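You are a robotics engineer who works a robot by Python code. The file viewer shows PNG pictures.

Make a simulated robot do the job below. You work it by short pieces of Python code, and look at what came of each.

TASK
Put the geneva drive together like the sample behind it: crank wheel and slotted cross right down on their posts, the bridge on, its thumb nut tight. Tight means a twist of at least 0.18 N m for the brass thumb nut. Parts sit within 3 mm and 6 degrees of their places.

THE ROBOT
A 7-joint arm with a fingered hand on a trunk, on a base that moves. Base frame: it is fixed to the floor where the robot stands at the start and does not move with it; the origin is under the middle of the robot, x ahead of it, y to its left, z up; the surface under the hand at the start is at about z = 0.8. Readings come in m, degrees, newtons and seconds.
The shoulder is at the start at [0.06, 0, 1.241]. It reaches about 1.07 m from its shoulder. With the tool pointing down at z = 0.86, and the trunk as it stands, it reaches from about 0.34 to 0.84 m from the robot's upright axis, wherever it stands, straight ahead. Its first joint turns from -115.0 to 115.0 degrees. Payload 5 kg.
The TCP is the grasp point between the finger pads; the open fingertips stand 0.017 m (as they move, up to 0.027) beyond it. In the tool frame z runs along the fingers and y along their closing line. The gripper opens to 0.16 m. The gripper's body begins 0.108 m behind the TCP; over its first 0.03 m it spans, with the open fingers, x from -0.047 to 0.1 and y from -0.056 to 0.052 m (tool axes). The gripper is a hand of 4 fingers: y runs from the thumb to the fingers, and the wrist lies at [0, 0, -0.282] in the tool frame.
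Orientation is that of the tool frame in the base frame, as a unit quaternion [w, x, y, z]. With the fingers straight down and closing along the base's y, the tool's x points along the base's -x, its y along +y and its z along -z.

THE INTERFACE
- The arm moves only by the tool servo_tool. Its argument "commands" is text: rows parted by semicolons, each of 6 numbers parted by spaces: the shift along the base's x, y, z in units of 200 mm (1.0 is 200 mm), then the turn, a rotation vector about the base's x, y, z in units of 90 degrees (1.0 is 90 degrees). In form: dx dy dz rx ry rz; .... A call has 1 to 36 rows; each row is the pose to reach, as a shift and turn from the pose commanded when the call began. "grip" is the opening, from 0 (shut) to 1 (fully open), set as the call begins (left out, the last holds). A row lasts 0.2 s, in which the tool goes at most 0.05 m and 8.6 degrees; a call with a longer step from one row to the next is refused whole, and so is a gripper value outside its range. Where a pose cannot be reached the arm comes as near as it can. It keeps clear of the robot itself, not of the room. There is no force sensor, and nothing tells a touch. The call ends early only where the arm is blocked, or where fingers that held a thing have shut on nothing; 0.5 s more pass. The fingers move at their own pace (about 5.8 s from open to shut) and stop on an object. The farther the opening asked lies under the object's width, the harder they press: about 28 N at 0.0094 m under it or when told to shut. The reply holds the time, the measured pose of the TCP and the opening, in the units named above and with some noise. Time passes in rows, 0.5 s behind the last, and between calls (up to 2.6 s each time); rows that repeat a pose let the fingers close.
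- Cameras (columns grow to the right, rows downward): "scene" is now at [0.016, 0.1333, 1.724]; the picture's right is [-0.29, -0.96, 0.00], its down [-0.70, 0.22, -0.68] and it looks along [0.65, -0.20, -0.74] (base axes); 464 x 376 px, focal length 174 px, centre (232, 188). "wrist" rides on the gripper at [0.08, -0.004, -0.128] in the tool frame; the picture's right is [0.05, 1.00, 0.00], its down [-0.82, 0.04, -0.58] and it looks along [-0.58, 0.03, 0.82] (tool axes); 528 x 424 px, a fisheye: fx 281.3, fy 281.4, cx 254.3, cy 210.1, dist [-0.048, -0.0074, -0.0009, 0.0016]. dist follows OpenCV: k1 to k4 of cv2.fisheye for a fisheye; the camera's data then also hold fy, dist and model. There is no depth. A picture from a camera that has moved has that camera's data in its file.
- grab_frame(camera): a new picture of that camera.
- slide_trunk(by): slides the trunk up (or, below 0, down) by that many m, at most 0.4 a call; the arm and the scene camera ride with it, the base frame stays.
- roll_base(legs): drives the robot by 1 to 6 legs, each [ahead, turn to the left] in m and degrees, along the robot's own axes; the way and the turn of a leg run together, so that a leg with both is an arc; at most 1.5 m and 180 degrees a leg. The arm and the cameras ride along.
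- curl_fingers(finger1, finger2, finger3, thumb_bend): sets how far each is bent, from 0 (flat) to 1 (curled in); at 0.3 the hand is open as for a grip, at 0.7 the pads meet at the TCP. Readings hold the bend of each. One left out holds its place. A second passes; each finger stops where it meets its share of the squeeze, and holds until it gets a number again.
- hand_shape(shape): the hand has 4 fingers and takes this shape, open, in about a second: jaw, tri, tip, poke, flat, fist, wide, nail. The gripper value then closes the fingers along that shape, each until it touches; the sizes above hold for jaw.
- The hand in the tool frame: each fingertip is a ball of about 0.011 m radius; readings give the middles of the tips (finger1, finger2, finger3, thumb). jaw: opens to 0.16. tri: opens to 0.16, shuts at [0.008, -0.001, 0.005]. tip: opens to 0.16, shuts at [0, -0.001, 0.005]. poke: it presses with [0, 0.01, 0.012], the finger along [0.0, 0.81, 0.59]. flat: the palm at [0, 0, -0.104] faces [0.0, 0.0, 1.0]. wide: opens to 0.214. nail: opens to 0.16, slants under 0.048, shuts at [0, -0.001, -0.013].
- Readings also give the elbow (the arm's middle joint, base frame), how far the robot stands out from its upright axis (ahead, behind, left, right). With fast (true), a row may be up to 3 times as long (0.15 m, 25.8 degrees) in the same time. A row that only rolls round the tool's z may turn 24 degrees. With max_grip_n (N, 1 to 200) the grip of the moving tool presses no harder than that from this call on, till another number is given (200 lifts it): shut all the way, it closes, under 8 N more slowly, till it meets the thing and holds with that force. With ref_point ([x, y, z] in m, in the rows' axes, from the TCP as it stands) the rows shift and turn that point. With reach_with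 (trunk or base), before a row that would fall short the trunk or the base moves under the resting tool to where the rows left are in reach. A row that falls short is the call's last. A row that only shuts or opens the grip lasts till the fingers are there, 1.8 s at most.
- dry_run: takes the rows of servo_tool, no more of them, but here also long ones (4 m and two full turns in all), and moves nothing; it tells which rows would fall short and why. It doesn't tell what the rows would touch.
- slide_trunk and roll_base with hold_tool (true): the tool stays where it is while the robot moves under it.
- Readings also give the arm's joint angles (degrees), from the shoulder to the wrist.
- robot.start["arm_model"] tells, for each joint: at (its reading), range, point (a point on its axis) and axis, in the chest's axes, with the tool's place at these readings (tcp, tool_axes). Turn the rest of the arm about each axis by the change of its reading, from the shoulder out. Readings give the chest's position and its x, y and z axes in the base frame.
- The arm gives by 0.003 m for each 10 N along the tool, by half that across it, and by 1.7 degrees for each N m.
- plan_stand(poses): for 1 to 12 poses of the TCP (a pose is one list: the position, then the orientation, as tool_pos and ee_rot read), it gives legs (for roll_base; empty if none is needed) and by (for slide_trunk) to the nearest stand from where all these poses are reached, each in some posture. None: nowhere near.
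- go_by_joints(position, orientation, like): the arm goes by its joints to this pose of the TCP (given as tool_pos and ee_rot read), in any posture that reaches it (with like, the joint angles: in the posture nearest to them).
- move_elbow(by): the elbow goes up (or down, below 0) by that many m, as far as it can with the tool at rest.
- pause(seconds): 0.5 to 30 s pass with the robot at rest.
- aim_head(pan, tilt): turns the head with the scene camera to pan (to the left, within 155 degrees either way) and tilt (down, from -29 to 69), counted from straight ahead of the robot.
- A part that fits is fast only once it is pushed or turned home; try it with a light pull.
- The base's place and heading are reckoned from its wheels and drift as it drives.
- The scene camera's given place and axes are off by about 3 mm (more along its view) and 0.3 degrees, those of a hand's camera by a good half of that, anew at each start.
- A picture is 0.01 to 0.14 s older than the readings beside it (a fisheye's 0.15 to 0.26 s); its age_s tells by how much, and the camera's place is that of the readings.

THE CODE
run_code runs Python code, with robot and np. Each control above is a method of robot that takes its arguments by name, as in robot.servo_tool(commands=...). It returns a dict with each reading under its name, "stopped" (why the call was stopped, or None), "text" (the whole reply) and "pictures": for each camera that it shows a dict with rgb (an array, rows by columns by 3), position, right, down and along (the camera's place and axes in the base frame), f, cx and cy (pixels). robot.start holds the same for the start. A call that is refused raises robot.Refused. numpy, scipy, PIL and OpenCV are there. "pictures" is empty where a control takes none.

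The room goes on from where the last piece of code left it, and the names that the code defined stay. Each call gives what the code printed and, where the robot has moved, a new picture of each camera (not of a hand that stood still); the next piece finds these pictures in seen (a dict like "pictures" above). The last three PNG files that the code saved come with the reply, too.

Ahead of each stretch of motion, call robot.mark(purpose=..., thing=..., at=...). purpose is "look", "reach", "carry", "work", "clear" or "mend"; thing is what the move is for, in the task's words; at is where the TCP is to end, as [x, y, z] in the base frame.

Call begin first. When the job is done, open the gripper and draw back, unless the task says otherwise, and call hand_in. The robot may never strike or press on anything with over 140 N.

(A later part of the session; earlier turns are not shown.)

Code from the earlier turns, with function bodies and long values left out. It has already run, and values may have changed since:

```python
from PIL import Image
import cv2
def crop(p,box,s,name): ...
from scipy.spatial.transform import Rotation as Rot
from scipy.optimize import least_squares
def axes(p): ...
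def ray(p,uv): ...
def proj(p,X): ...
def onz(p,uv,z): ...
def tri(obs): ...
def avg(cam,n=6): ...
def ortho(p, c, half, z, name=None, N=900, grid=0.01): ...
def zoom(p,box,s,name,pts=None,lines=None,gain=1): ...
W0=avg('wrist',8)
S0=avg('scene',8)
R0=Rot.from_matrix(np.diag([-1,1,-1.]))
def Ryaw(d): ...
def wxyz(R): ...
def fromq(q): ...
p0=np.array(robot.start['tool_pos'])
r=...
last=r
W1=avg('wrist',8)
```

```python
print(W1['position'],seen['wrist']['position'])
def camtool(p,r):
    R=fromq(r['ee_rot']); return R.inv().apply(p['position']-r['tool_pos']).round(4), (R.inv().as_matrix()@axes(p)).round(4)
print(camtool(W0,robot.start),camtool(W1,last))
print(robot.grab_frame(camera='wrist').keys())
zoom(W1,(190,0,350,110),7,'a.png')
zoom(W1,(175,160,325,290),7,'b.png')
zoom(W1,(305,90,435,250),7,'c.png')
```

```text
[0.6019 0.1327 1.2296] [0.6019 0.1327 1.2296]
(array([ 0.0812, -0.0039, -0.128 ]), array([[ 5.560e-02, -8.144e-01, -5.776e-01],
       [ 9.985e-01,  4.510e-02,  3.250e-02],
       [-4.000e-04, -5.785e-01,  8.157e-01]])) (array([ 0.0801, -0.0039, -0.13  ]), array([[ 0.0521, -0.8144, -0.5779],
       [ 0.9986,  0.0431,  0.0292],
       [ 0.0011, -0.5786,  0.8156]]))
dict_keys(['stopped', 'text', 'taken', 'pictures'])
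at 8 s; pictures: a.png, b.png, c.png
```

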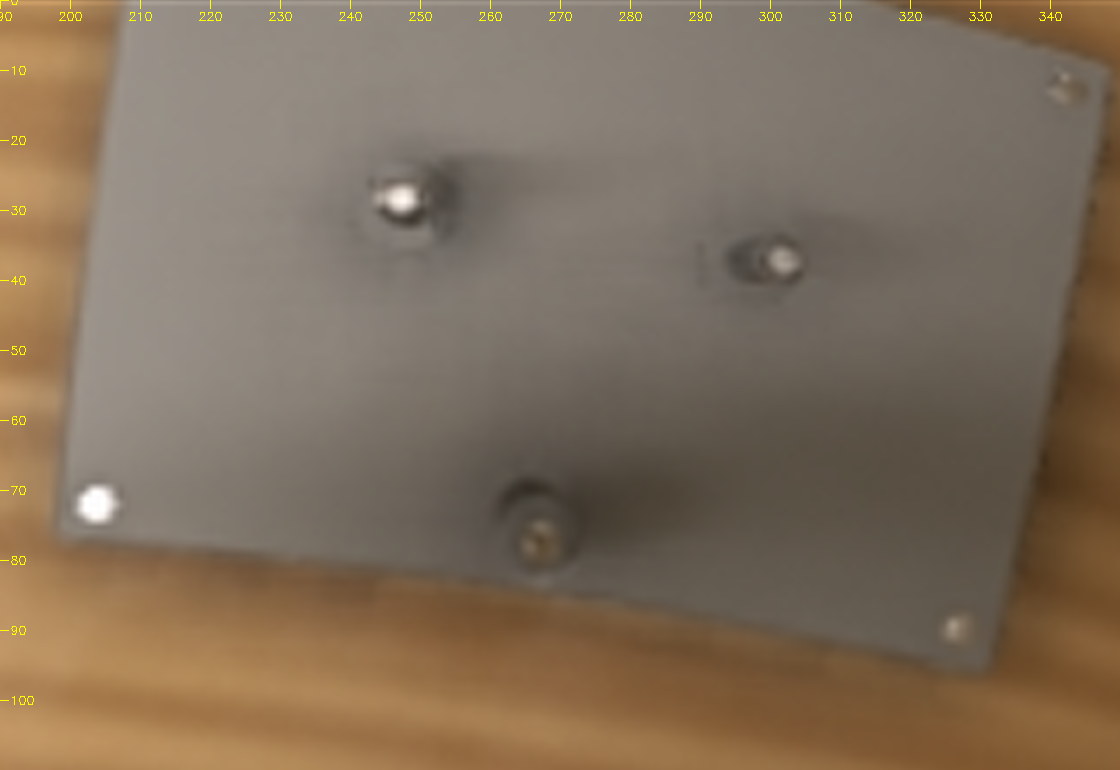

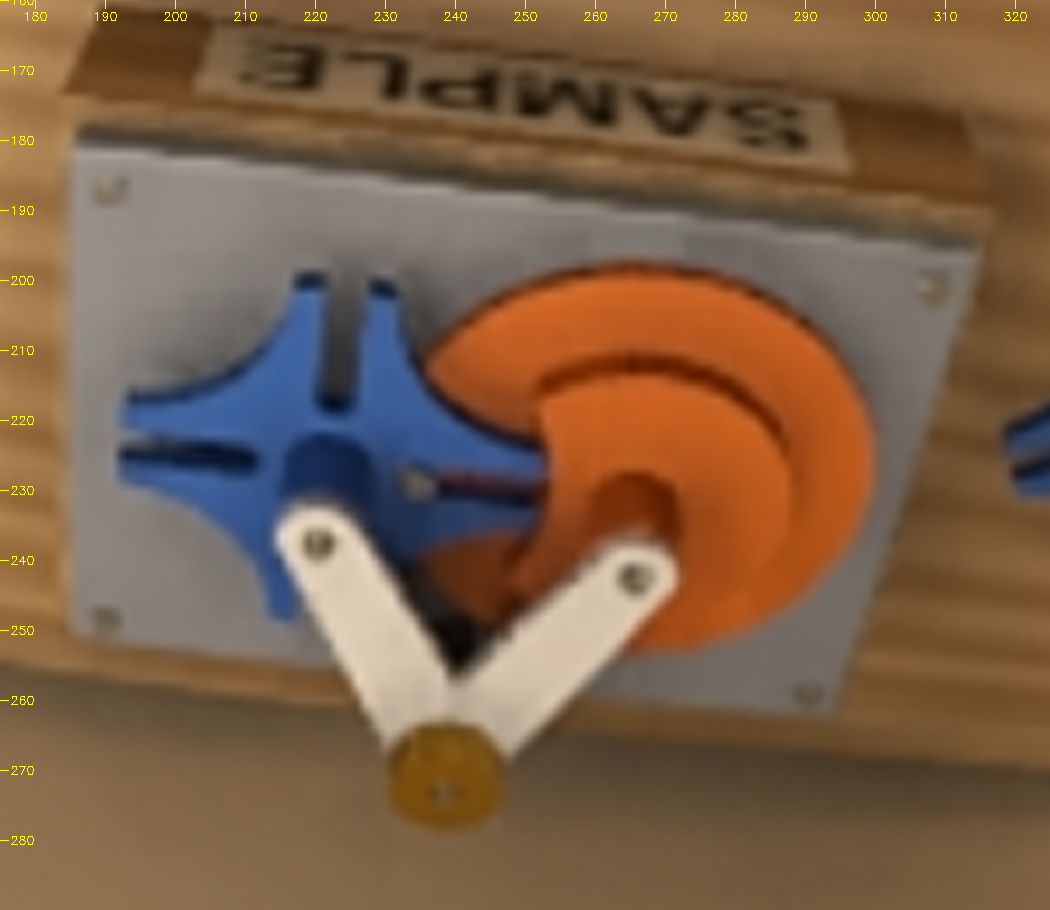

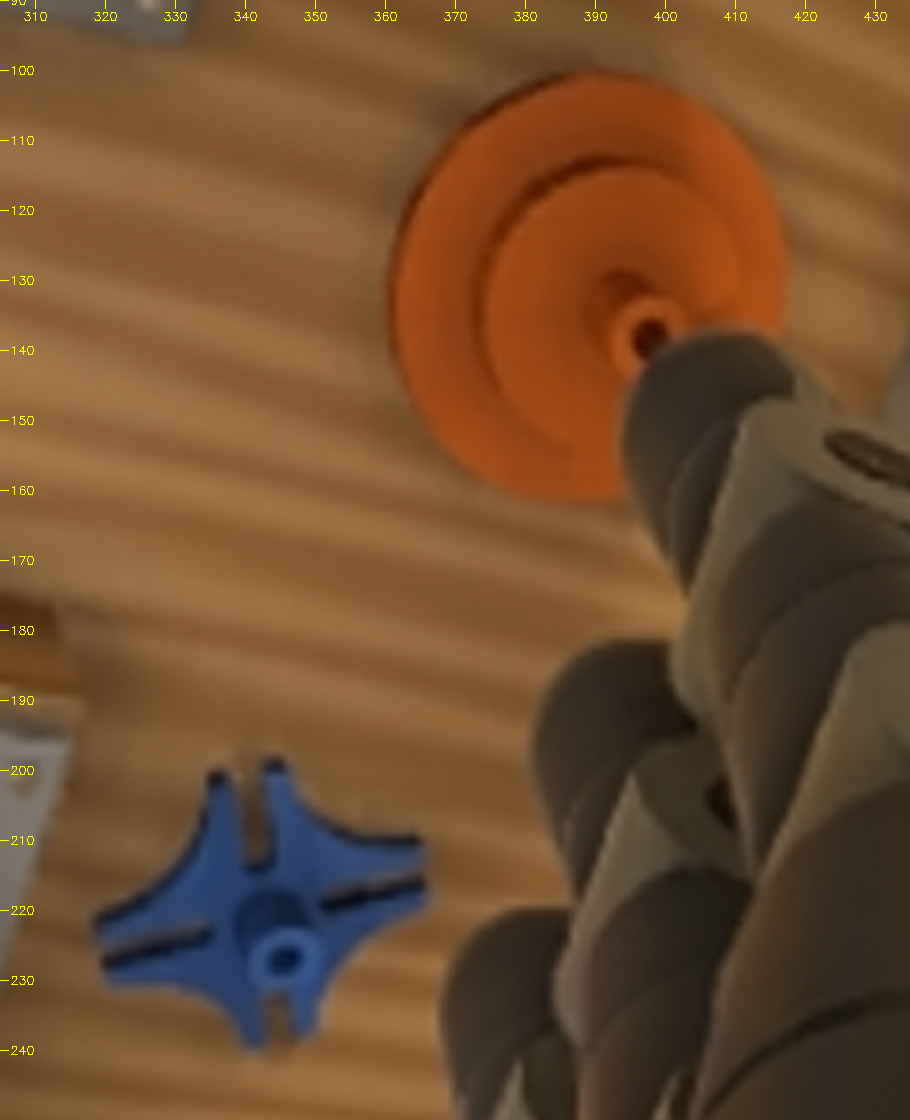

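```python
zoom(W0,(150,100,230,220),7,'a.png')
zoom(W1,(90,25,170,150),7,'b.png')
for n,a,b in [('screw NL',(388.6,105.2),(342.2,12.6)),('screwFL',(367.2,173.2),(326.7,89.8)),('screwFR',(264.8,156.7),(203.8,72)),
 ('stud top',(325.6,175.5),(267.2,77.3)),('postR top',(312.3,130.3),(247.4,28.4)),('postL top',(355.8,138.6),(302,37.2)),('sample nut',(286.6,317.6),(238.7,273.3)),('sample L',(311.4,295.8),(265.6,242.5)),('sample R',(275.6,294),(220.5,237.5)),
 ('sample screw NL',(345,261.7),(308,201)),('sample screw NR',(250.8,254.3),(190.8,187.3))]:
    print(n,tri([(W0,a),(W1,b)]))
for z in (0.825,0.83,0.835): print(z,onz(W1,(397.8,138.5),z),onz(W1,(345.6,227),z))
ortho(W1,(0.81,0.35),0.17,0.802,'c.png',1000,0.02)
```

```text
screw NL (array([0.537 , 0.2573, 0.8128]), [array([-0.1,  0. ]), array([ 0.1, -0. ])])
screwFL (array([0.6672, 0.2472, 0.8104]), [array([-0.1,  0.1]), array([ 0.1, -0.1])])
screwFR (array([0.6523, 0.0621, 0.8088]), [array([-0.5,  0.3]), array([ 0.4, -0.3])])
stud top (array([0.6505, 0.1525, 0.8648]), [array([ 0., -0.]), array([-0.,  0.])])
postR top (array([0.5846, 0.1235, 0.8558]), [array([-0.1,  0.1]), array([ 0.1, -0.1])])
postL top (array([0.5907, 0.194 , 0.8515]), [array([ 0.4, -0.2]), array([-0.3,  0.2])])
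sample nut (array([0.9577, 0.1285, 0.91  ]), [array([-0.3,  0.3]), array([ 0.3, -0.2])])
sample L (array([0.8928, 0.1689, 0.9011]), [array([-0.5,  0.4]), array([ 0.4, -0.3])])
sample R (array([0.8877, 0.0982, 0.9002]), [array([-0.3,  0.3]), array([ 0.3, -0.2])])
sample screw NL (array([0.8394, 0.234 , 0.8583]), [array([-0.4,  0.2]), array([ 0.3, -0.2])])
sample screw NR (array([0.8252, 0.0477, 0.8573]), [array([-0.4,  0.3]), array([ 0.3, -0.3])])
0.825 [0.72526119 0.38169186 0.825     ] [0.91527714 0.32779579 0.825     ]
0.83 [0.7237367  0.37861484 0.83      ] [0.91140446 0.32538482 0.83      ]
0.835 [0.72221222 0.37553783 0.835     ] [0.90753178 0.32297385 0.835     ]
at 8 s; pictures: a.png, b.png, c.png
```

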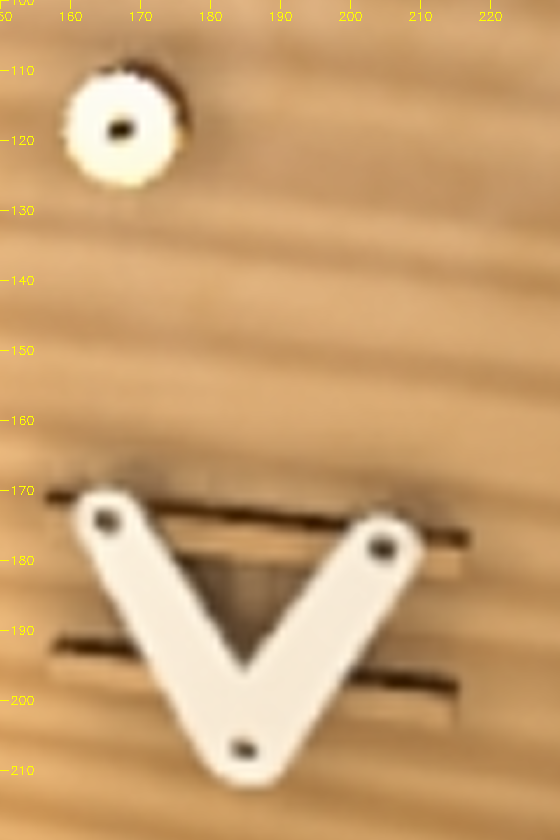

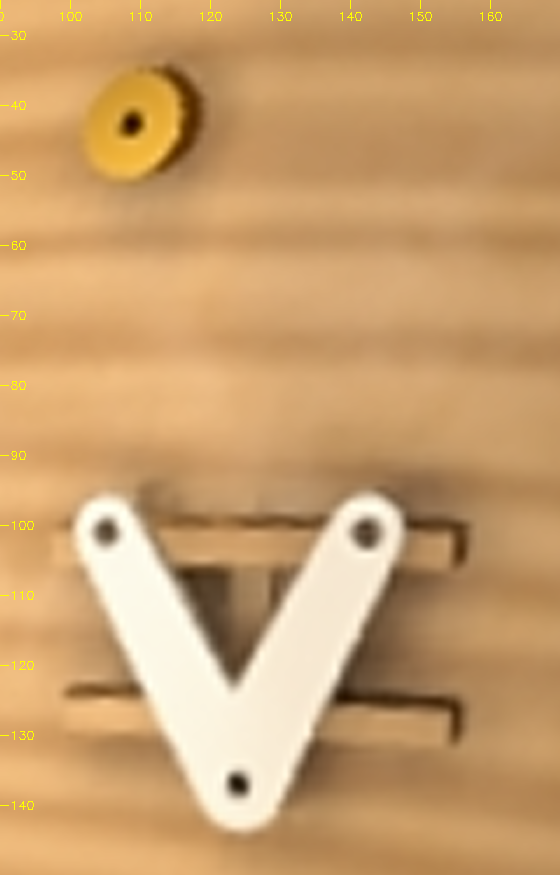

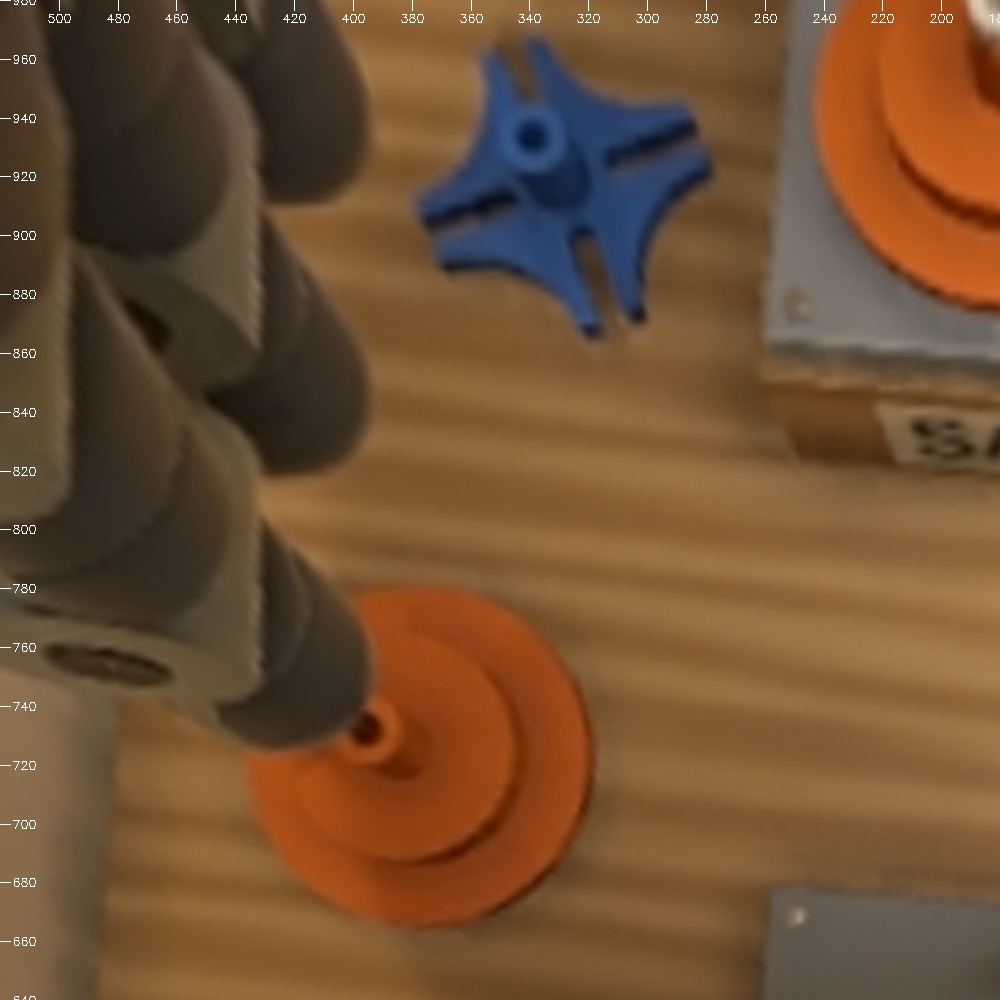

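```python
cT=np.array([0.0802,-0.0042,-0.1284]); cR=np.diag([-1,1,-1.])@axes(W0)
def toolpose(p):
    R=axes(p)@cR.T
    return p['position']-R@cT, Rot.from_matrix(R)
def desc(P,R):
    e=(R*R0.inv()).as_euler('zyx',degrees=True); return P.round(4),e.round(2)
print(desc(*toolpose(W1)))
class C: pass
C.p,C.R=toolpose(W1); C.yaw=(C.R*R0.inv()).as_euler('zyx',degrees=True)[0]
from scipy.interpolate import PchipInterpolator
def rows_for(way,step=0.035,dstep=7.0,nmin=2,tilt=None):
    # way: list of [x,y,z,yaw]; smooth path; tilt: world rotvec(deg) at end
    pts=np.array([[*C.p,C.yaw]]+[list(w) for w in way],float)
    seg=np.maximum(np.linalg.norm(np.diff(pts[:,:3],axis=0),axis=1)/step,np.abs(np.diff(pts[:,3]))/dstep)+1e-6
    s=np.r_[0,np.cumsum(seg)]; f=PchipInterpolator(s,pts)
    t0=(C.R*Ryaw(C.yaw).inv()).as_rotvec(); t1=t0 if tilt is None else np.radians(tilt)
    n=max(nmin,int(np.ceil(s[-1]*1.2)))
    while True:
        u=np.arange(1,n+1)/n; v=np.minimum(1,np.minimum(u-.5/n,1-u+.5/n)/.2); w=np.cumsum(v)/v.sum()
        Q=f(w*s[-1]); Rs=[Rot.from_rotvec(t0+(t1-t0)*k)*Ryaw(q[3]) for q,k in zip(Q,w)]
        dp=np.linalg.norm(np.diff(np.vstack([C.p,Q[:,:3]]),axis=0),axis=1).max()
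        dr=max(np.degrees((a*b.inv()).magnitude()) for a,b in zip(Rs,[C.R]+Rs[:-1]))
        if dp<0.049 and dr<max(8.5,dstep*1.15): break
        n+=1
    rows=[np.r_[(q[:3]-C.p)/.2,(R*C.R.inv()).as_rotvec()/(np.pi/2)] for q,R in zip(Q,Rs)]
    return '; '.join(' '.join('%.5f'%x for x in r) for r in rows),Q[-1],Rs[-1],n
LOG=[]
def go(way,grip=None,step=0.035,dstep=7.0,nmin=2,tilt=None,**kw):
    global last
    txt,q,R,n=rows_for(way,step,dstep,nmin,tilt)
    if grip is not None: kw['grip']=grip
    last=r=robot.servo_tool(commands=txt,**kw)
    C.p=q[:3].copy();C.yaw=q[3];C.R=R
    LOG.append((C.p.copy(),R,r))
    print('rows',n,'stopped',r['stopped'],'cmd',desc(C.p,C.R),'tool',r['tool_pos'],'w',r['grip_width'],'t',r['clock'])
    if 'wrist' in r['pictures']: print(' from cam',desc(*toolpose(r['pictures']['wrist'])))
    print(' j',r['joint angles'],'tips',r['fingertips'],r['bend'],'chest z',r['chest position'][2])
    return r
for yw in (70,80,90):
    txt,_,_,n=rows_for([[.723,.377,.95,yw],[.723,.377,.83,yw]],tilt=[0,0,0])
    print(yw,n,robot.dry_run(commands=txt)['text'])
AM=robot.start['arm_model']
def fk(j):
    T=np.eye(4)
    for a,p,q,q0 in zip(AM['axis'],AM['point'],j,AM['at']):
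        a=np.array(a)/np.linalg.norm(a);R=Rot.from_rotvec(a*np.radians(q-q0)).as_matrix();M=np.eye(4);M[:3,:3]=R;M[:3,3]=p-R@p;T=T@M
    return T[:3,:3]@AM['tcp']+T[:3,3],T[:3,:3]@np.array(AM['tool_axes']).T
CA=np.array(last['chest axes']).T;CP=np.array(last['chest position'])
def ik(P,yaw,j0):
    def f(j):
        p,R=fk(j);return np.r_[(CA@p+CP-P)*1000,np.degrees((Rot.from_matrix(CA@R)*Ryaw(yaw).inv()).as_rotvec())*10,(j-j0)[:6]*0.01]
    return least_squares(f,j0).x.round(1)
print(ik([.723,.377,.83],75,np.array(last['joint angles'])))
```

```text
(array([0.6818, 0.1375, 1.1011]), array([0.37, 0.1 , 0.03]))
70 22 every row is in reach
fingertips at the last pose, as now bent (base frame): [[0.628, 0.379, 0.823], [0.638, 0.407, 0.823], [0.648, 0.436, 0.823], [0.809, 0.345, 0.824]]
80 24 every row is in reach
fingertips at the last pose, as now bent (base frame): [[0.629, 0.363, 0.823], [0.634, 0.392, 0.823], [0.639, 0.422, 0.823], [0.814, 0.361, 0.824]]
90 27 every row is in reach
fingertips at the last pose, as now bent (base frame): [[0.633, 0.347, 0.823], [0.633, 0.377, 0.823], [0.633, 0.407, 0.823], [0.815, 0.377, 0.824]]
[   6.9   56.9   -3.5   90.4   -4.5   38.2 -153.6]
at 8 s; pictures: scene, wrist
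```

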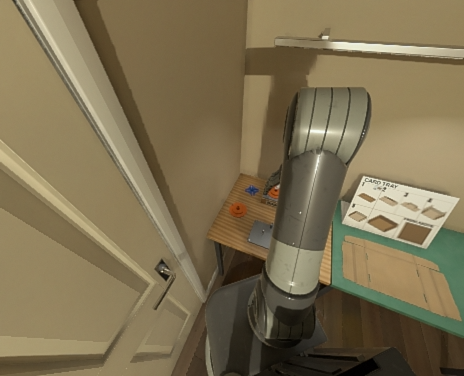

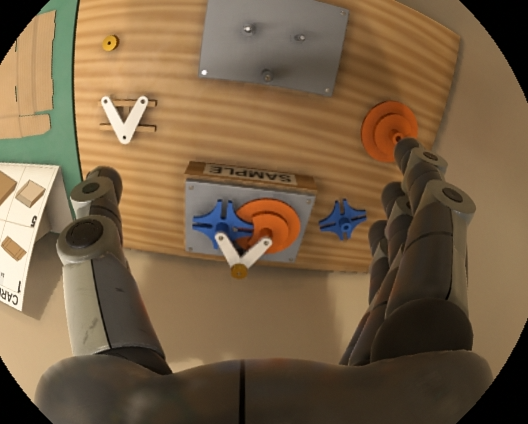

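```python
robot.mark(purpose='reach',thing='crank wheel',at=[0.724,0.385,0.828])
r=robot.hand_shape(shape='tri');print(r['fingertips'],r['grip_width'])
r=go([[.712,.32,1.01,62],[.724,.381,.93,78]],grip=0.3,tilt=[0,0,0])
W2=avg('wrist',6)
```

```text
[[0.0302, 0.0899, 0.0063], [0.0003, 0.0901, 0.0068], [-0.0301, 0.119, -0.0106], [0.0002, -0.0934, 0.0044]] 0.1601
rows 15 stopped None cmd (array([0.724, 0.381, 0.93 ]), array([78.,  0., -0.])) tool [0.7243, 0.3804, 0.9279] w 0.0472 t 11.8
 j [11.0, 46.0, 2.6, 93.2, -15.5, 47.7, -152.8] tips [[0.0298, 0.0337, 0.0061], [-0.0003, 0.0346, 0.0059], [-0.0304, 0.1222, -0.0116], [0.0004, -0.0373, 0.0036]] [0.58, 0.58, 0.03, 0.58] chest z 1.2419
at 12 s; pictures: scene, wrist
```

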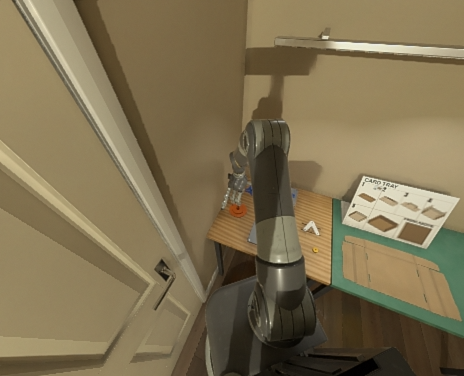

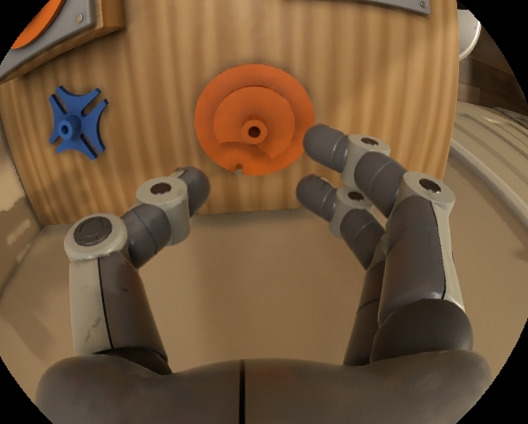

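```python
print(desc(*toolpose(W2)),desc(*toolpose(seen['wrist'])))
zoom(W2,(185,55,325,185),8,'a.png')
zoom(W2,(35,75,125,170),10,'b.png',gain=1.3)
```

```text
(array([0.7243, 0.3796, 0.9289]), array([77.65,  0.12, -0.08])) (array([0.7243, 0.3796, 0.9289]), array([77.65,  0.12, -0.08]))
at 12 s; pictures: a.png, b.png
```

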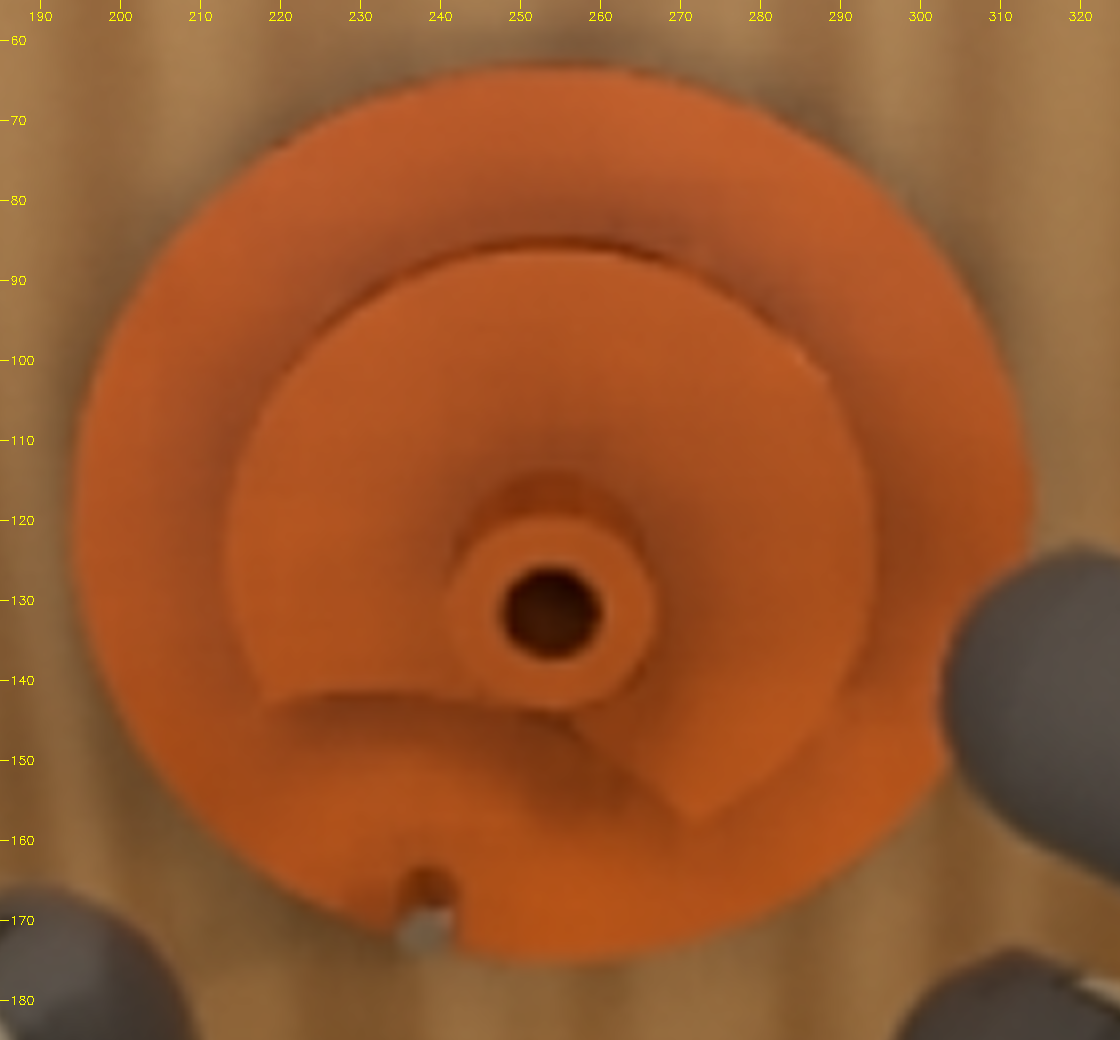

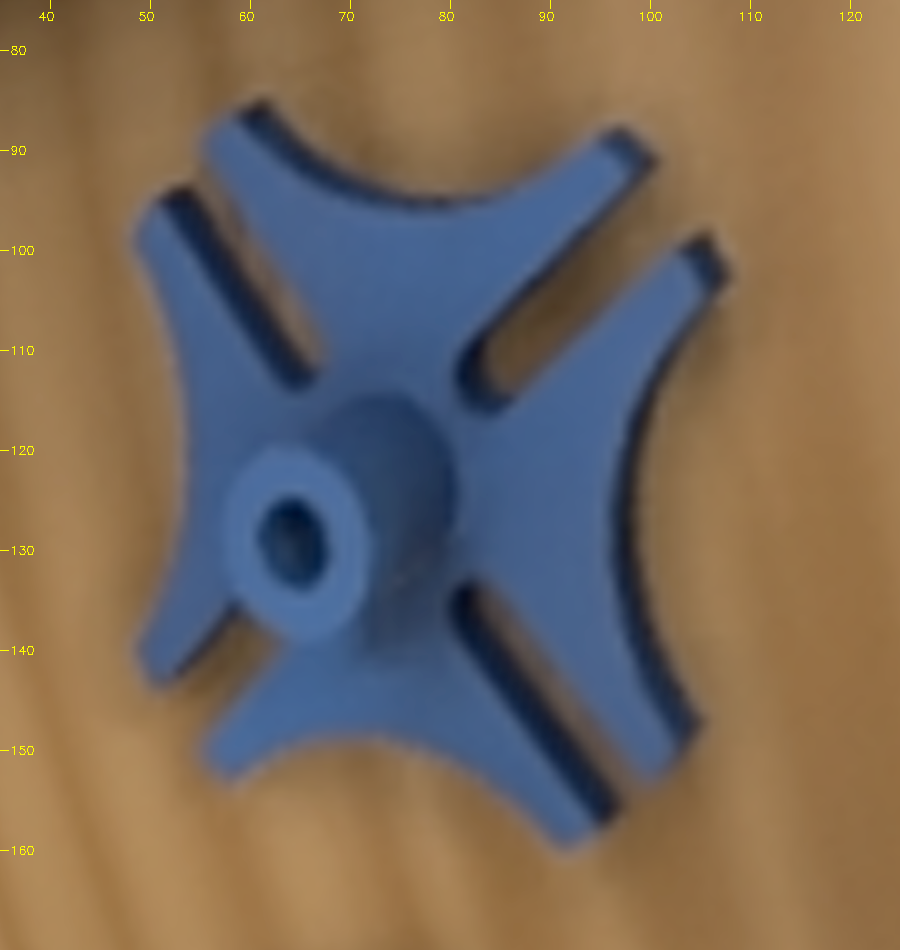

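```python
from scipy.ndimage import map_coordinates,gaussian_filter1d
def circ(c,r,a=None,R=None):
    a=np.linspace(0,360,73) if a is None else np.asarray(a)
    v=r*np.stack([np.cos(np.radians(a)),np.sin(np.radians(a)),0*a],-1)
    return np.asarray(c)+(v if R is None else R.apply(v))
def chan(p,w): return p['rgb'].astype(float)@np.array(w)
LUM=(.299,.587,.114)
def edges(p,X,Xo,w=LUM,sign=0,rng=2.5,thr=3):
    # X pts, Xo pts shifted outward, returns uv, normal, ok
    im=chan(p,w);u=proj(p,X);t=np.gradient(u,axis=0);n=np.stack([t[:,1],-t[:,0]],1);n/=np.linalg.norm(n,axis=1)[:,None]
    n*=np.sign(((proj(p,Xo)-u)*n).sum(1))[:,None]
    s=np.arange(-rng-1.5,rng+1.51,.1);q=u[:,None]+n[:,None]*s[None,:,None]
    v=map_coordinates(im,[q[...,1],q[...,0]],order=3,mode='nearest');g=gaussian_filter1d(v,4,axis=1,order=1)*10
    g=np.abs(g) if sign==0 else g*sign
    g=g[:,15:-15];k=g.argmax(1);ok=(g.max(1)>thr)&(k>0)&(k<g.shape[1]-1)
    return u+n*s[15:-15][k][:,None],n,ok
def fitc(p,c,r,a=None,w=LUM,sign=0,rng=2.5,thr=3,fixr=False):
    a=np.arange(0,360,5.) if a is None else np.asarray(a,float);x=np.array([c[0],c[1],r]);z=c[2]
    for it in range(3):
        u,n,ok=edges(p,circ([x[0],x[1],z],x[2],a),circ([x[0],x[1],z],x[2]*1.05,a),w,sign,rng if it==0 else min(rng,1.5),thr)
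        f=lambda y:np.r_[((proj(p,circ([y[0],y[1],z],y[2],a))-u)*n).sum(1)[ok],(y[2]-r)*(1e5 if fixr else 0)]
        s=least_squares(f,x,loss='soft_l1',f_scale=.3,x_scale=1e-3);x=s.x
    return np.array([x[0],x[1],z]),x[2],round(float(np.std(s.fun)),2),int(ok.sum())
b2=fitc(W2,onz(W2,(254,131.7),.832),.005,sign=1);b1=fitc(W1,onz(W1,(397.8,138.5),.832),.005,a=np.arange(90,360,5),sign=1);print(b1,b2)
print('wheel',tri([(W1,proj(W1,b1[0])),(W2,proj(W2,b2[0]))]))
c2=fitc(W2,onz(W2,(64.4,129.3),.826),.005,sign=1);c1=fitc(W1,onz(W1,(345.6,227),.826),.005,sign=1);print(c1,c2)
print('cross',tri([(W1,proj(W1,c1[0])),(W2,proj(W2,c2[0]))]))
for z in (.8,.805,.81):
    print(z,fitc(W2,[*b2[0][:2],z],.057,a=np.arange(180,400,3),w=(1,-1,0),sign=-1,rng=5),fitc(W1,[.723,.377,z],.057,a=np.arange(100,370,3),w=(1,-1,0),sign=-1,rng=4))
for z in (.808,.812,.816):
    print(z,fitc(W2,[*b2[0][:2],z],.0375,a=np.arange(120,360,3),sign=-1,rng=4,thr=1.5))
print(fitc(W2,b2[0],.0108,sign=-1,thr=1.5))
for z in (.812,.816,.82):
    q=onz(W2,(238.2,171.5),z)-b2[0];print(z,np.hypot(*q[:2]),np.degrees(np.arctan2(q[1],q[0])))
```

```text
(array([0.72282106, 0.37718232, 0.832     ]), np.float64(0.005069220635192437), 0.09, 54) (array([0.72387643, 0.37758653, 0.832     ]), np.float64(0.005156070975909741), 0.14, 72)
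wheel (array([0.724 , 0.3786, 0.8291]), [array([-0.2,  0.1]), array([0.1, 0.1])])
(array([0.91501267, 0.32746769, 0.826     ]), np.float64(0.004800388676848604), 0.08, 72) (array([0.91302248, 0.32975765, 0.826     ]), np.float64(0.005093977698449307), 0.12, 72)
cross (array([0.92  , 0.3308, 0.8183]), [array([-0.1, -0.4]), array([-0.2,  0.1])])
0.8 (array([0.72411636, 0.37874177, 0.8       ]), np.float64(0.05757834065192298), 0.12, 74) (array([0.7235819 , 0.37866118, 0.8       ]), np.float64(0.05807965940394693), 0.19, 90)
0.805 (array([0.72386948, 0.37722739, 0.805     ]), np.float64(0.056462686655798816), 0.12, 74) (array([0.72215867, 0.37578643, 0.805     ]), np.float64(0.057401479493814654), 0.2, 90)
0.81 (array([0.72362766, 0.3757045 , 0.81      ]), np.float64(0.05534257339778292), 0.12, 74) (array([0.72074811, 0.37291937, 0.81      ]), np.float64(0.056727461205779414), 0.2, 90)
0.808 (array([0.72421246, 0.37941721, 0.808     ]), np.float64(0.03762922060531541), 0.25, 80)
0.812 (array([0.72401017, 0.37815834, 0.812     ]), np.float64(0.037029804091006965), 0.26, 80)
0.816 (array([0.72380392, 0.37687796, 0.816     ]), np.float64(0.03641678695789534), 0.26, 80)
(array([0.72398202, 0.37753557, 0.832     ]), np.float64(0.010916642584053962), 0.2, 71)
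0.812 0.05071273194216694 63.01291673566319
0.816 0.04867645718878004 62.55335774310484
0.82 0.046643587260591604 62.05370626102351
at 12 s; pictures: none, as the robot has not moved
```

```python
robot.mark(purpose='reach',thing='crank wheel',at=[0.723,0.379,0.829])
r=robot.hand_shape(shape='tip');print(r['fingertips'],r['grip_width'])
r=go([[.7228,.380,.858,78]],grip=0.22,nmin=18)
W3=avg('wrist',6);print(desc(*toolpose(W3)))
b3=fitc(W3,[.724,.3786,.829],.0052,sign=1,rng=4);print(b3)
print(tri([(W3,proj(W3,b3[0])),(W2,proj(W2,b2[0]))]),tri([(W1,proj(W1,b1[0])),(W3,proj(W3,b3[0])),(W2,proj(W2,b2[0]))]))
zoom(W3,(150,60,360,250),5,'a.png',lines=[circ(b3[0],b3[1])])
```

```text
[[0.0304, 0.1161, -0.0077], [0.0002, 0.0897, 0.0071], [-0.0301, 0.1219, -0.0124], [-0.0002, -0.0879, 0.006]] 0.1592
rows 18 stopped None cmd (array([0.7228, 0.38  , 0.858 ]), array([78.,  0., -0.])) tool [0.7218, 0.3798, 0.856] w 0.0364 t 18.8
 j [11.3, 53.7, 3.0, 91.7, -14.8, 40.4, -149.8] tips [[0.0298, 0.1247, -0.0154], [-0.0001, 0.0271, 0.006], [-0.0304, 0.1248, -0.0146], [0.0001, -0.0292, 0.0047]] [0.01, 0.62, 0.02, 0.61] chest z 1.2419
(array([0.7225, 0.3781, 0.8562]), array([ 7.762e+01,  5.000e-02, -3.000e-02]))
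(array([0.72269591, 0.37660893, 0.829     ]), np.float64(0.005350710294689096), 0.13, 72)
(array([0.7242, 0.3836, 0.8149]), [array([-0.5, -0. ]), array([0.7, 0. ])]) (array([0.7236, 0.3796, 0.8244]), [array([-0.9, -1. ]), array([-0.7,  1. ]), array([ 0.6, -0.8])])
at 19 s; pictures: scene, wrist, a.png
```

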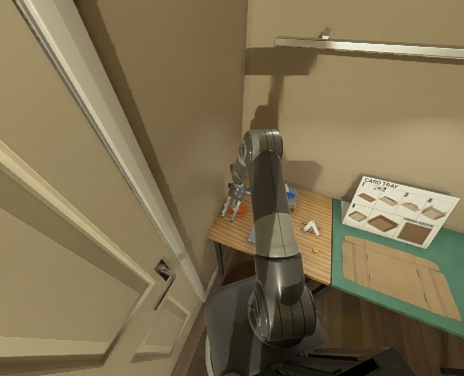

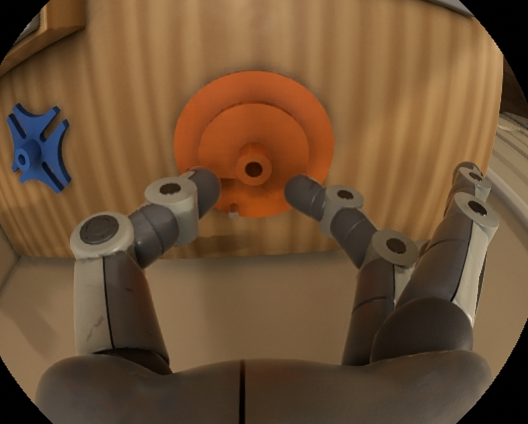

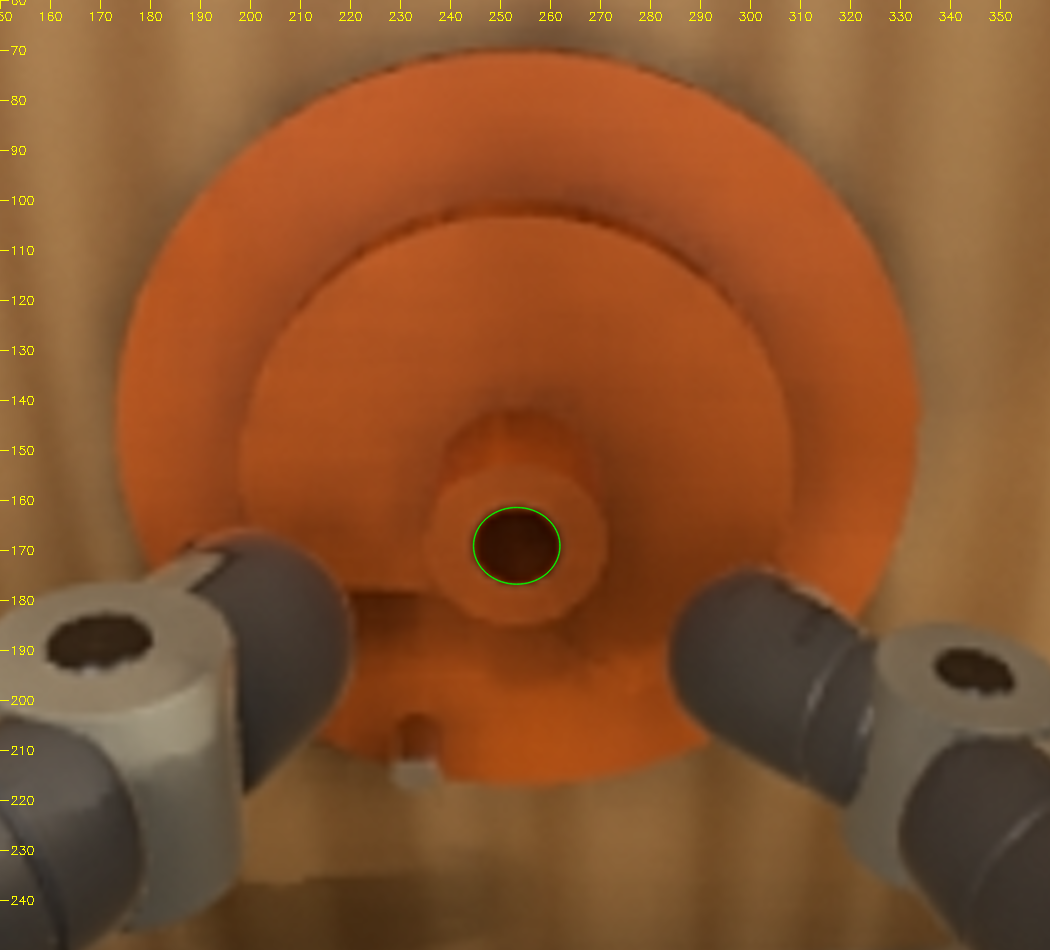

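```python
RG=(1,-1,0)
for z in (.795,.8,.805):
    print(z,fitc(W2,[*b2[0][:2],z],.057,a=np.arange(180,400,3),w=RG,sign=-1,rng=5),fitc(W3,[.723,.377,z],.057,a=np.arange(140,380,3),w=RG,sign=-1,rng=6))
CAM=dict(W3);CAM.update(position=cT,right=cR[:,0],down=cR[:,1],along=cR[:,2])
def ballsil(p,c,r):
    d=np.array(c)-p['position'];L=np.linalg.norm(d);R=Rot.align_vectors([d/L],[[0,0,1]])[0]
    return circ(np.array(c)-d*r*r/L/L,r*np.sqrt(1-r*r/L/L),R=R)
zoom(CAM,(160,140,350,240),6,'a.png',lines=[ballsil(CAM,last['fingertips'][i],.011) for i in (1,3)])
for P_,R_,r in LOG:
    p,R=fk(r['joint angles']);print(desc(CA@p+CP,Rot.from_matrix(CA@R)),r['chest position'],r['chest axes'],desc(np.array(r['tool_pos']),fromq(r['ee_rot'])))
a=ortho(W2,(0.8,0.35),0.2,0.797,None,1000,0);b=ortho(W3,(0.8,0.35),0.2,0.797,None,1000,0)
Image.fromarray(np.dstack([a[...,1],b[...,1],b[...,1]])).save('b.png')
c3=fitc(W3,[.919,.331,.82],.005,sign=1,rng=3);print(c3,tri([(W2,proj(W2,c2[0])),(W3,proj(W3,c3[0]))]))
```

```text
0.795 (array([0.72436306, 0.38026494, 0.795     ]), np.float64(0.05869717592724877), 0.12, 74) (array([0.72300718, 0.37863003, 0.795     ]), np.float64(0.05991251181000143), 0.16, 76)
0.8 (array([0.72411636, 0.37874177, 0.8       ]), np.float64(0.05757834065192298), 0.12, 74) (array([0.72265412, 0.37652607, 0.8       ]), np.float64(0.05833439902686296), 0.16, 76)
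0.805 (array([0.72386948, 0.37722739, 0.805     ]), np.float64(0.056462686655798816), 0.12, 74) (array([0.72229734, 0.37443022, 0.805     ]), np.float64(0.05675794106094636), 0.16, 76)
(array([0.7223, 0.3796, 0.9296]), array([ 7.786e+01,  4.000e-02, -1.400e-01])) [0.1378, 0.0932, 1.2419] [[0.8248, 0.5654, -0.0002], [-0.5654, 0.8248, 0.0], [0.0002, 0.0001, 1.0]] (array([0.7243, 0.3804, 0.9279]), array([ 7.791e+01,  9.000e-02, -7.000e-02]))
(array([0.721 , 0.3792, 0.8572]), array([ 7.788e+01,  2.000e-02, -9.000e-02])) [0.1377, 0.0932, 1.2419] [[0.8248, 0.5654, -0.0002], [-0.5654, 0.8248, 0.0], [0.0001, 0.0001, 1.0]] (array([0.7218, 0.3798, 0.856 ]), array([77.91,  0.  , -0.  ]))
(array([0.91945702, 0.32716732, 0.82      ]), np.float64(0.005316222428377201), 0.12, 72) (array([0.9197, 0.3287, 0.8192]), [array([-1. , -1.4]), array([1. , 1.1])])
at 19 s; pictures: a.png, b.png
```

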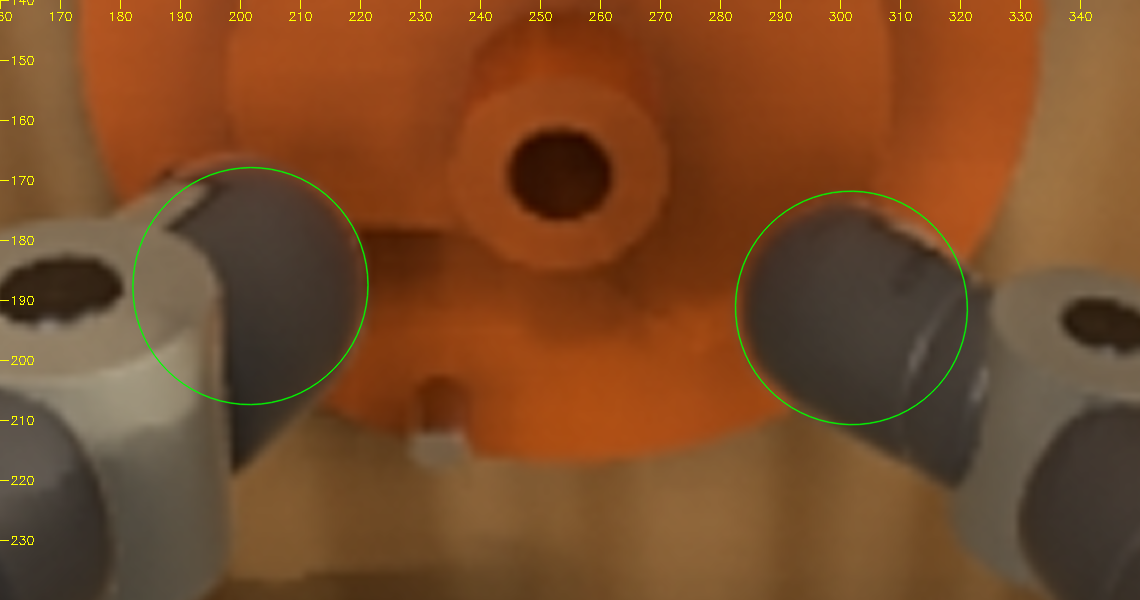

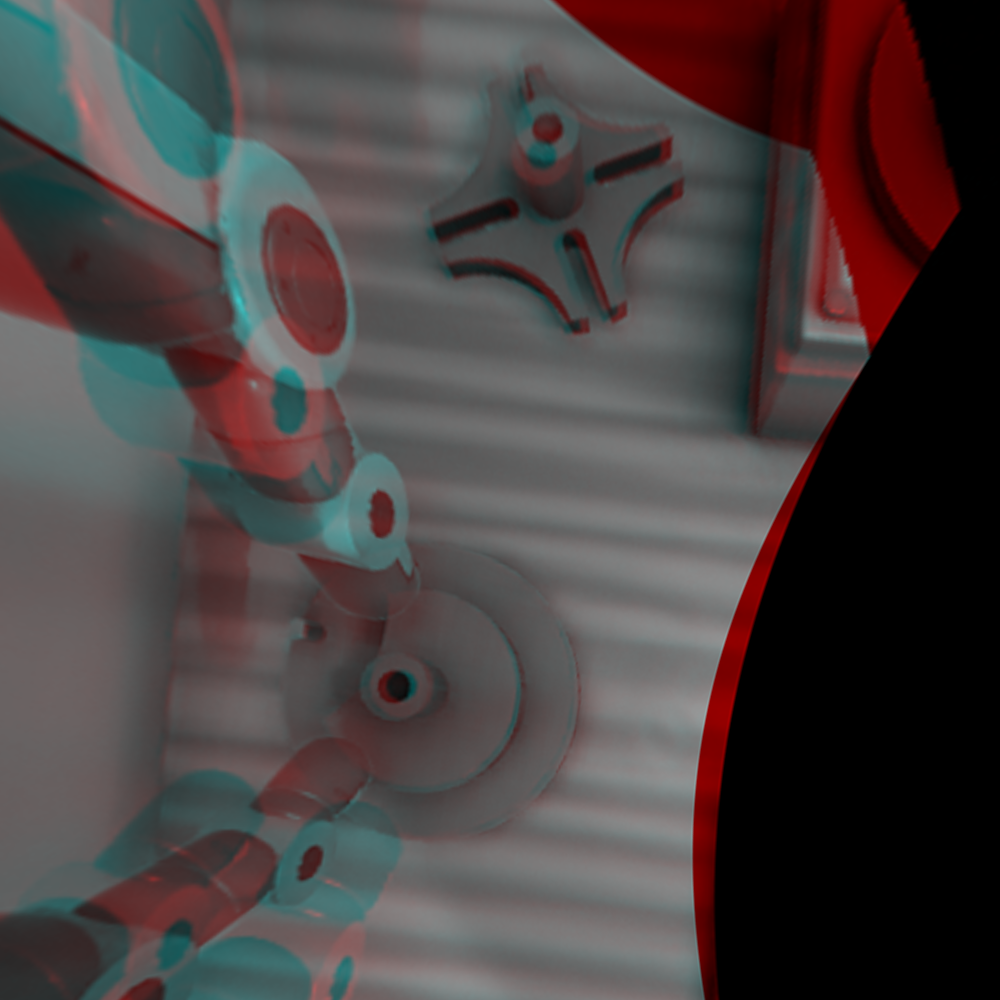

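```python
for i in range(5):
    r=robot.grab_frame(camera='wrist');p=r['pictures']['wrist']
    b=fitc(p,[.724,.3786,.829],.0052,sign=1,rng=4);print(r['taken'],p['age_s'],desc(*toolpose(p)),proj(p,b[0]))
print(proj(W3,b3[0]))
S3=avg('scene',6)
zoom(S3,(205,150,285,235),12,'a.png',pts=[C.p+C.R.apply(t) for t in last['fingertips']]+[[.724,.3786,.829],[.919,.331,.82]])
print(last['text'])
```

```text
0.223 (array([0.7225, 0.3781, 0.8562]), array([ 7.762e+01,  5.000e-02, -3.000e-02])) [253.24314556 169.17868634]
 0.223 (array([0.7225, 0.3781, 0.8562]), array([ 7.762e+01,  5.000e-02, -3.000e-02])) [253.25846824 169.17271869]
 0.223 (array([0.7225, 0.3781, 0.8562]), array([ 7.762e+01,  5.000e-02, -3.000e-02])) [253.23857015 169.17581296]
 0.223 (array([0.7225, 0.3781, 0.8562]), array([ 7.762e+01,  5.000e-02, -3.000e-02])) [253.25193596 169.18081729]
 0.223 (array([0.7225, 0.3781, 0.8562]), array([ 7.762e+01,  5.000e-02, -3.000e-02])) [253.25180694 169.21014137]
[253.24613646 169.16886023]
clock: 18.8
tool_pos: [0.7218, 0.3798, 0.856]
ee_rot: [0.0, -0.629, 0.778, 0.0]
grip_width: 0.0364
shape: tip
bend: [0.01, 0.62, 0.02, 0.61]
fingertips: [[0.0298, 0.1247, -0.0154], [-0.0001, 0.0271, 0.006], [-0.0304, 0.1248, -0.0146], [0.0001, -0.0292, 0.0047]]
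joint angles: [11.3, 53.7, 3.0, 91.7, -14.8, 40.4, -149.8]
elbow: [0.4956, 0.261, 1.4407]
joints allow a turn about the tool's z of: [360.0, -40.0]
trunk travel left (down, up): [-0.85, 0.14]
robot x, y, heading: [0.1395, 0.0882, 34.5]
stands out: [0.712, 0.302, 0.345, 0.345]
chest position: [0.1377, 0.0932, 1.2419]
chest axes: [[0.8248, 0.5654, -0.0002], [-0.5654, 0.8248, 0.0], [0.0001, 0.0001, 1.0]]
head pan, tilt: [-17.1, 47.3]
at 19 s; pictures: a.png
```

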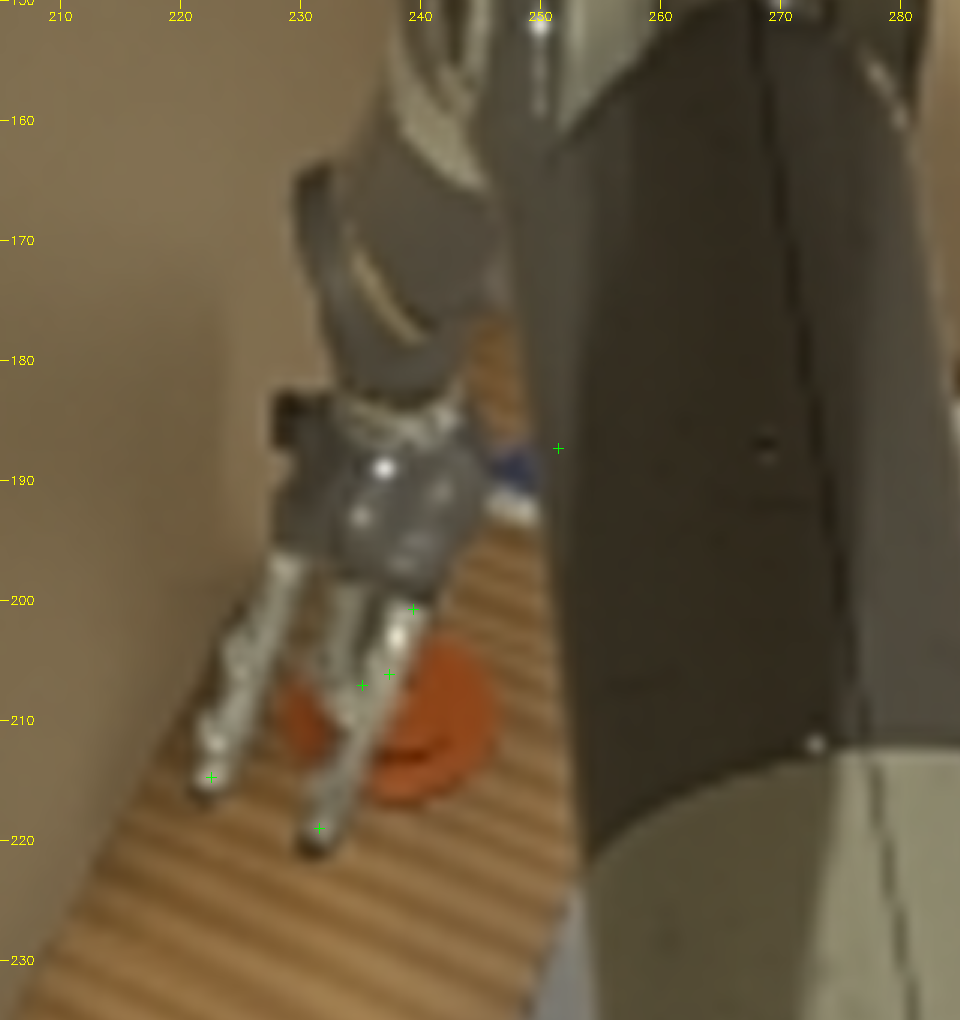

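```python
def patch(p,c,half,N=61,w=LUM):
    g=np.linspace(-half,half,N);X=np.stack([c[0]+g[:,None]+0*g,c[1]+g[None,:]+0*g[:,None],np.full((N,N),c[2])],-1)
    uv=proj(p,X).astype(np.float32);return cv2.remap(chan(p,w).astype(np.float32),uv[...,0],uv[...,1],cv2.INTER_CUBIC)
def match(pa,pb,c,half=.008,w=LUM,c0=None,blur=5):
    c=np.array(c,float);cb=c.copy() if c0 is None else np.array(c0,float)
    A=patch(pa,c,half,w=w)
    for _ in range(2):
        cc,M=cv2.findTransformECC(A,patch(pb,cb,half,w=w),np.eye(2,3,dtype=np.float32),cv2.MOTION_TRANSLATION,(3,100,1e-5),None,blur)
        cb=cb+np.array([M[1,2],M[0,2],0])*half/30
    return proj(pb,cb),cc,cb-c
def moved(p,x):
    q=dict(p);M=Rot.from_rotvec(x[3:6]).as_matrix()@axes(p);q.update(position=p['position']+x[:3],right=M[:,0],down=M[:,1],along=M[:,2]);return q
obs=[]
for uv in [(57.5,89),(50.5,98),(96,91.5),(104,102.5),(100,151.5),(92.5,158),(57,151),(50.5,142),(83,113),(65,112),(82,136)]:
    c=onz(W2,uv,.801);o={1:np.array(uv,float)}
    for k,p in((0,W1),(2,W3)):
        try:
            u,cc,d=match(W2,p,c,.008,w=(-.3,0,1),blur=11)
            print(uv,k,round(cc,2),(d*1000).round(1))
            if cc>.85:o[k]=u
        except Exception as e: pass
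    obs.append(o)
zoom(W2,(0,0,528,240),2.2,'a.png',gain=1.3);zoom(W3,(0,0,528,280),2.2,'b.png',gain=1.3)
```

```text
(57.5, 89) 0 0.97 [ 1.3 -0.4  0. ]
(57.5, 89) 2 0.99 [ 0.9 -4.1  0. ]
(50.5, 98) 0 0.98 [ 1.3 -0.2  0. ]
(50.5, 98) 2 1.0 [ 0.8 -4.   0. ]
(96, 91.5) 0 0.95 [ 2.8 -0.3  0. ]
(96, 91.5) 2 0.99 [ 0.1 -3.7  0. ]
(104, 102.5) 0 0.97 [ 1.2 -0.8  0. ]
(104, 102.5) 2 0.99 [-0.5 -3.9  0. ]
(100, 151.5) 0 0.96 [ 2.  -0.2  0. ]
(100, 151.5) 2 0.99 [ 0.7 -2.8  0. ]
(92.5, 158) 0 0.97 [1.5 0.2 0. ]
(92.5, 158) 2 0.99 [ 0.7 -3.1  0. ]
(57, 151) 0 0.96 [ 0.9 -0.5  0. ]
(57, 151) 2 0.99 [ 1.6 -3.4  0. ]
(50.5, 142) 0 0.98 [ 1.4 -0.5  0. ]
(50.5, 142) 2 1.0 [ 1.4 -3.5  0. ]
(83, 113) 0 0.98 [ 0.6 -0.8  0. ]
(83, 113) 2 0.99 [ 0.5 -3.6  0. ]
(65, 112) 0 0.96 [ 1.7 -0.9  0. ]
(65, 112) 2 0.98 [ 1.1 -4.   0. ]
(82, 136) 0 0.93 [0.9 0.1 0. ]
(82, 136) 2 0.99 [ 0.8 -3.4  0. ]
at 19 s; pictures: a.png, b.png
```

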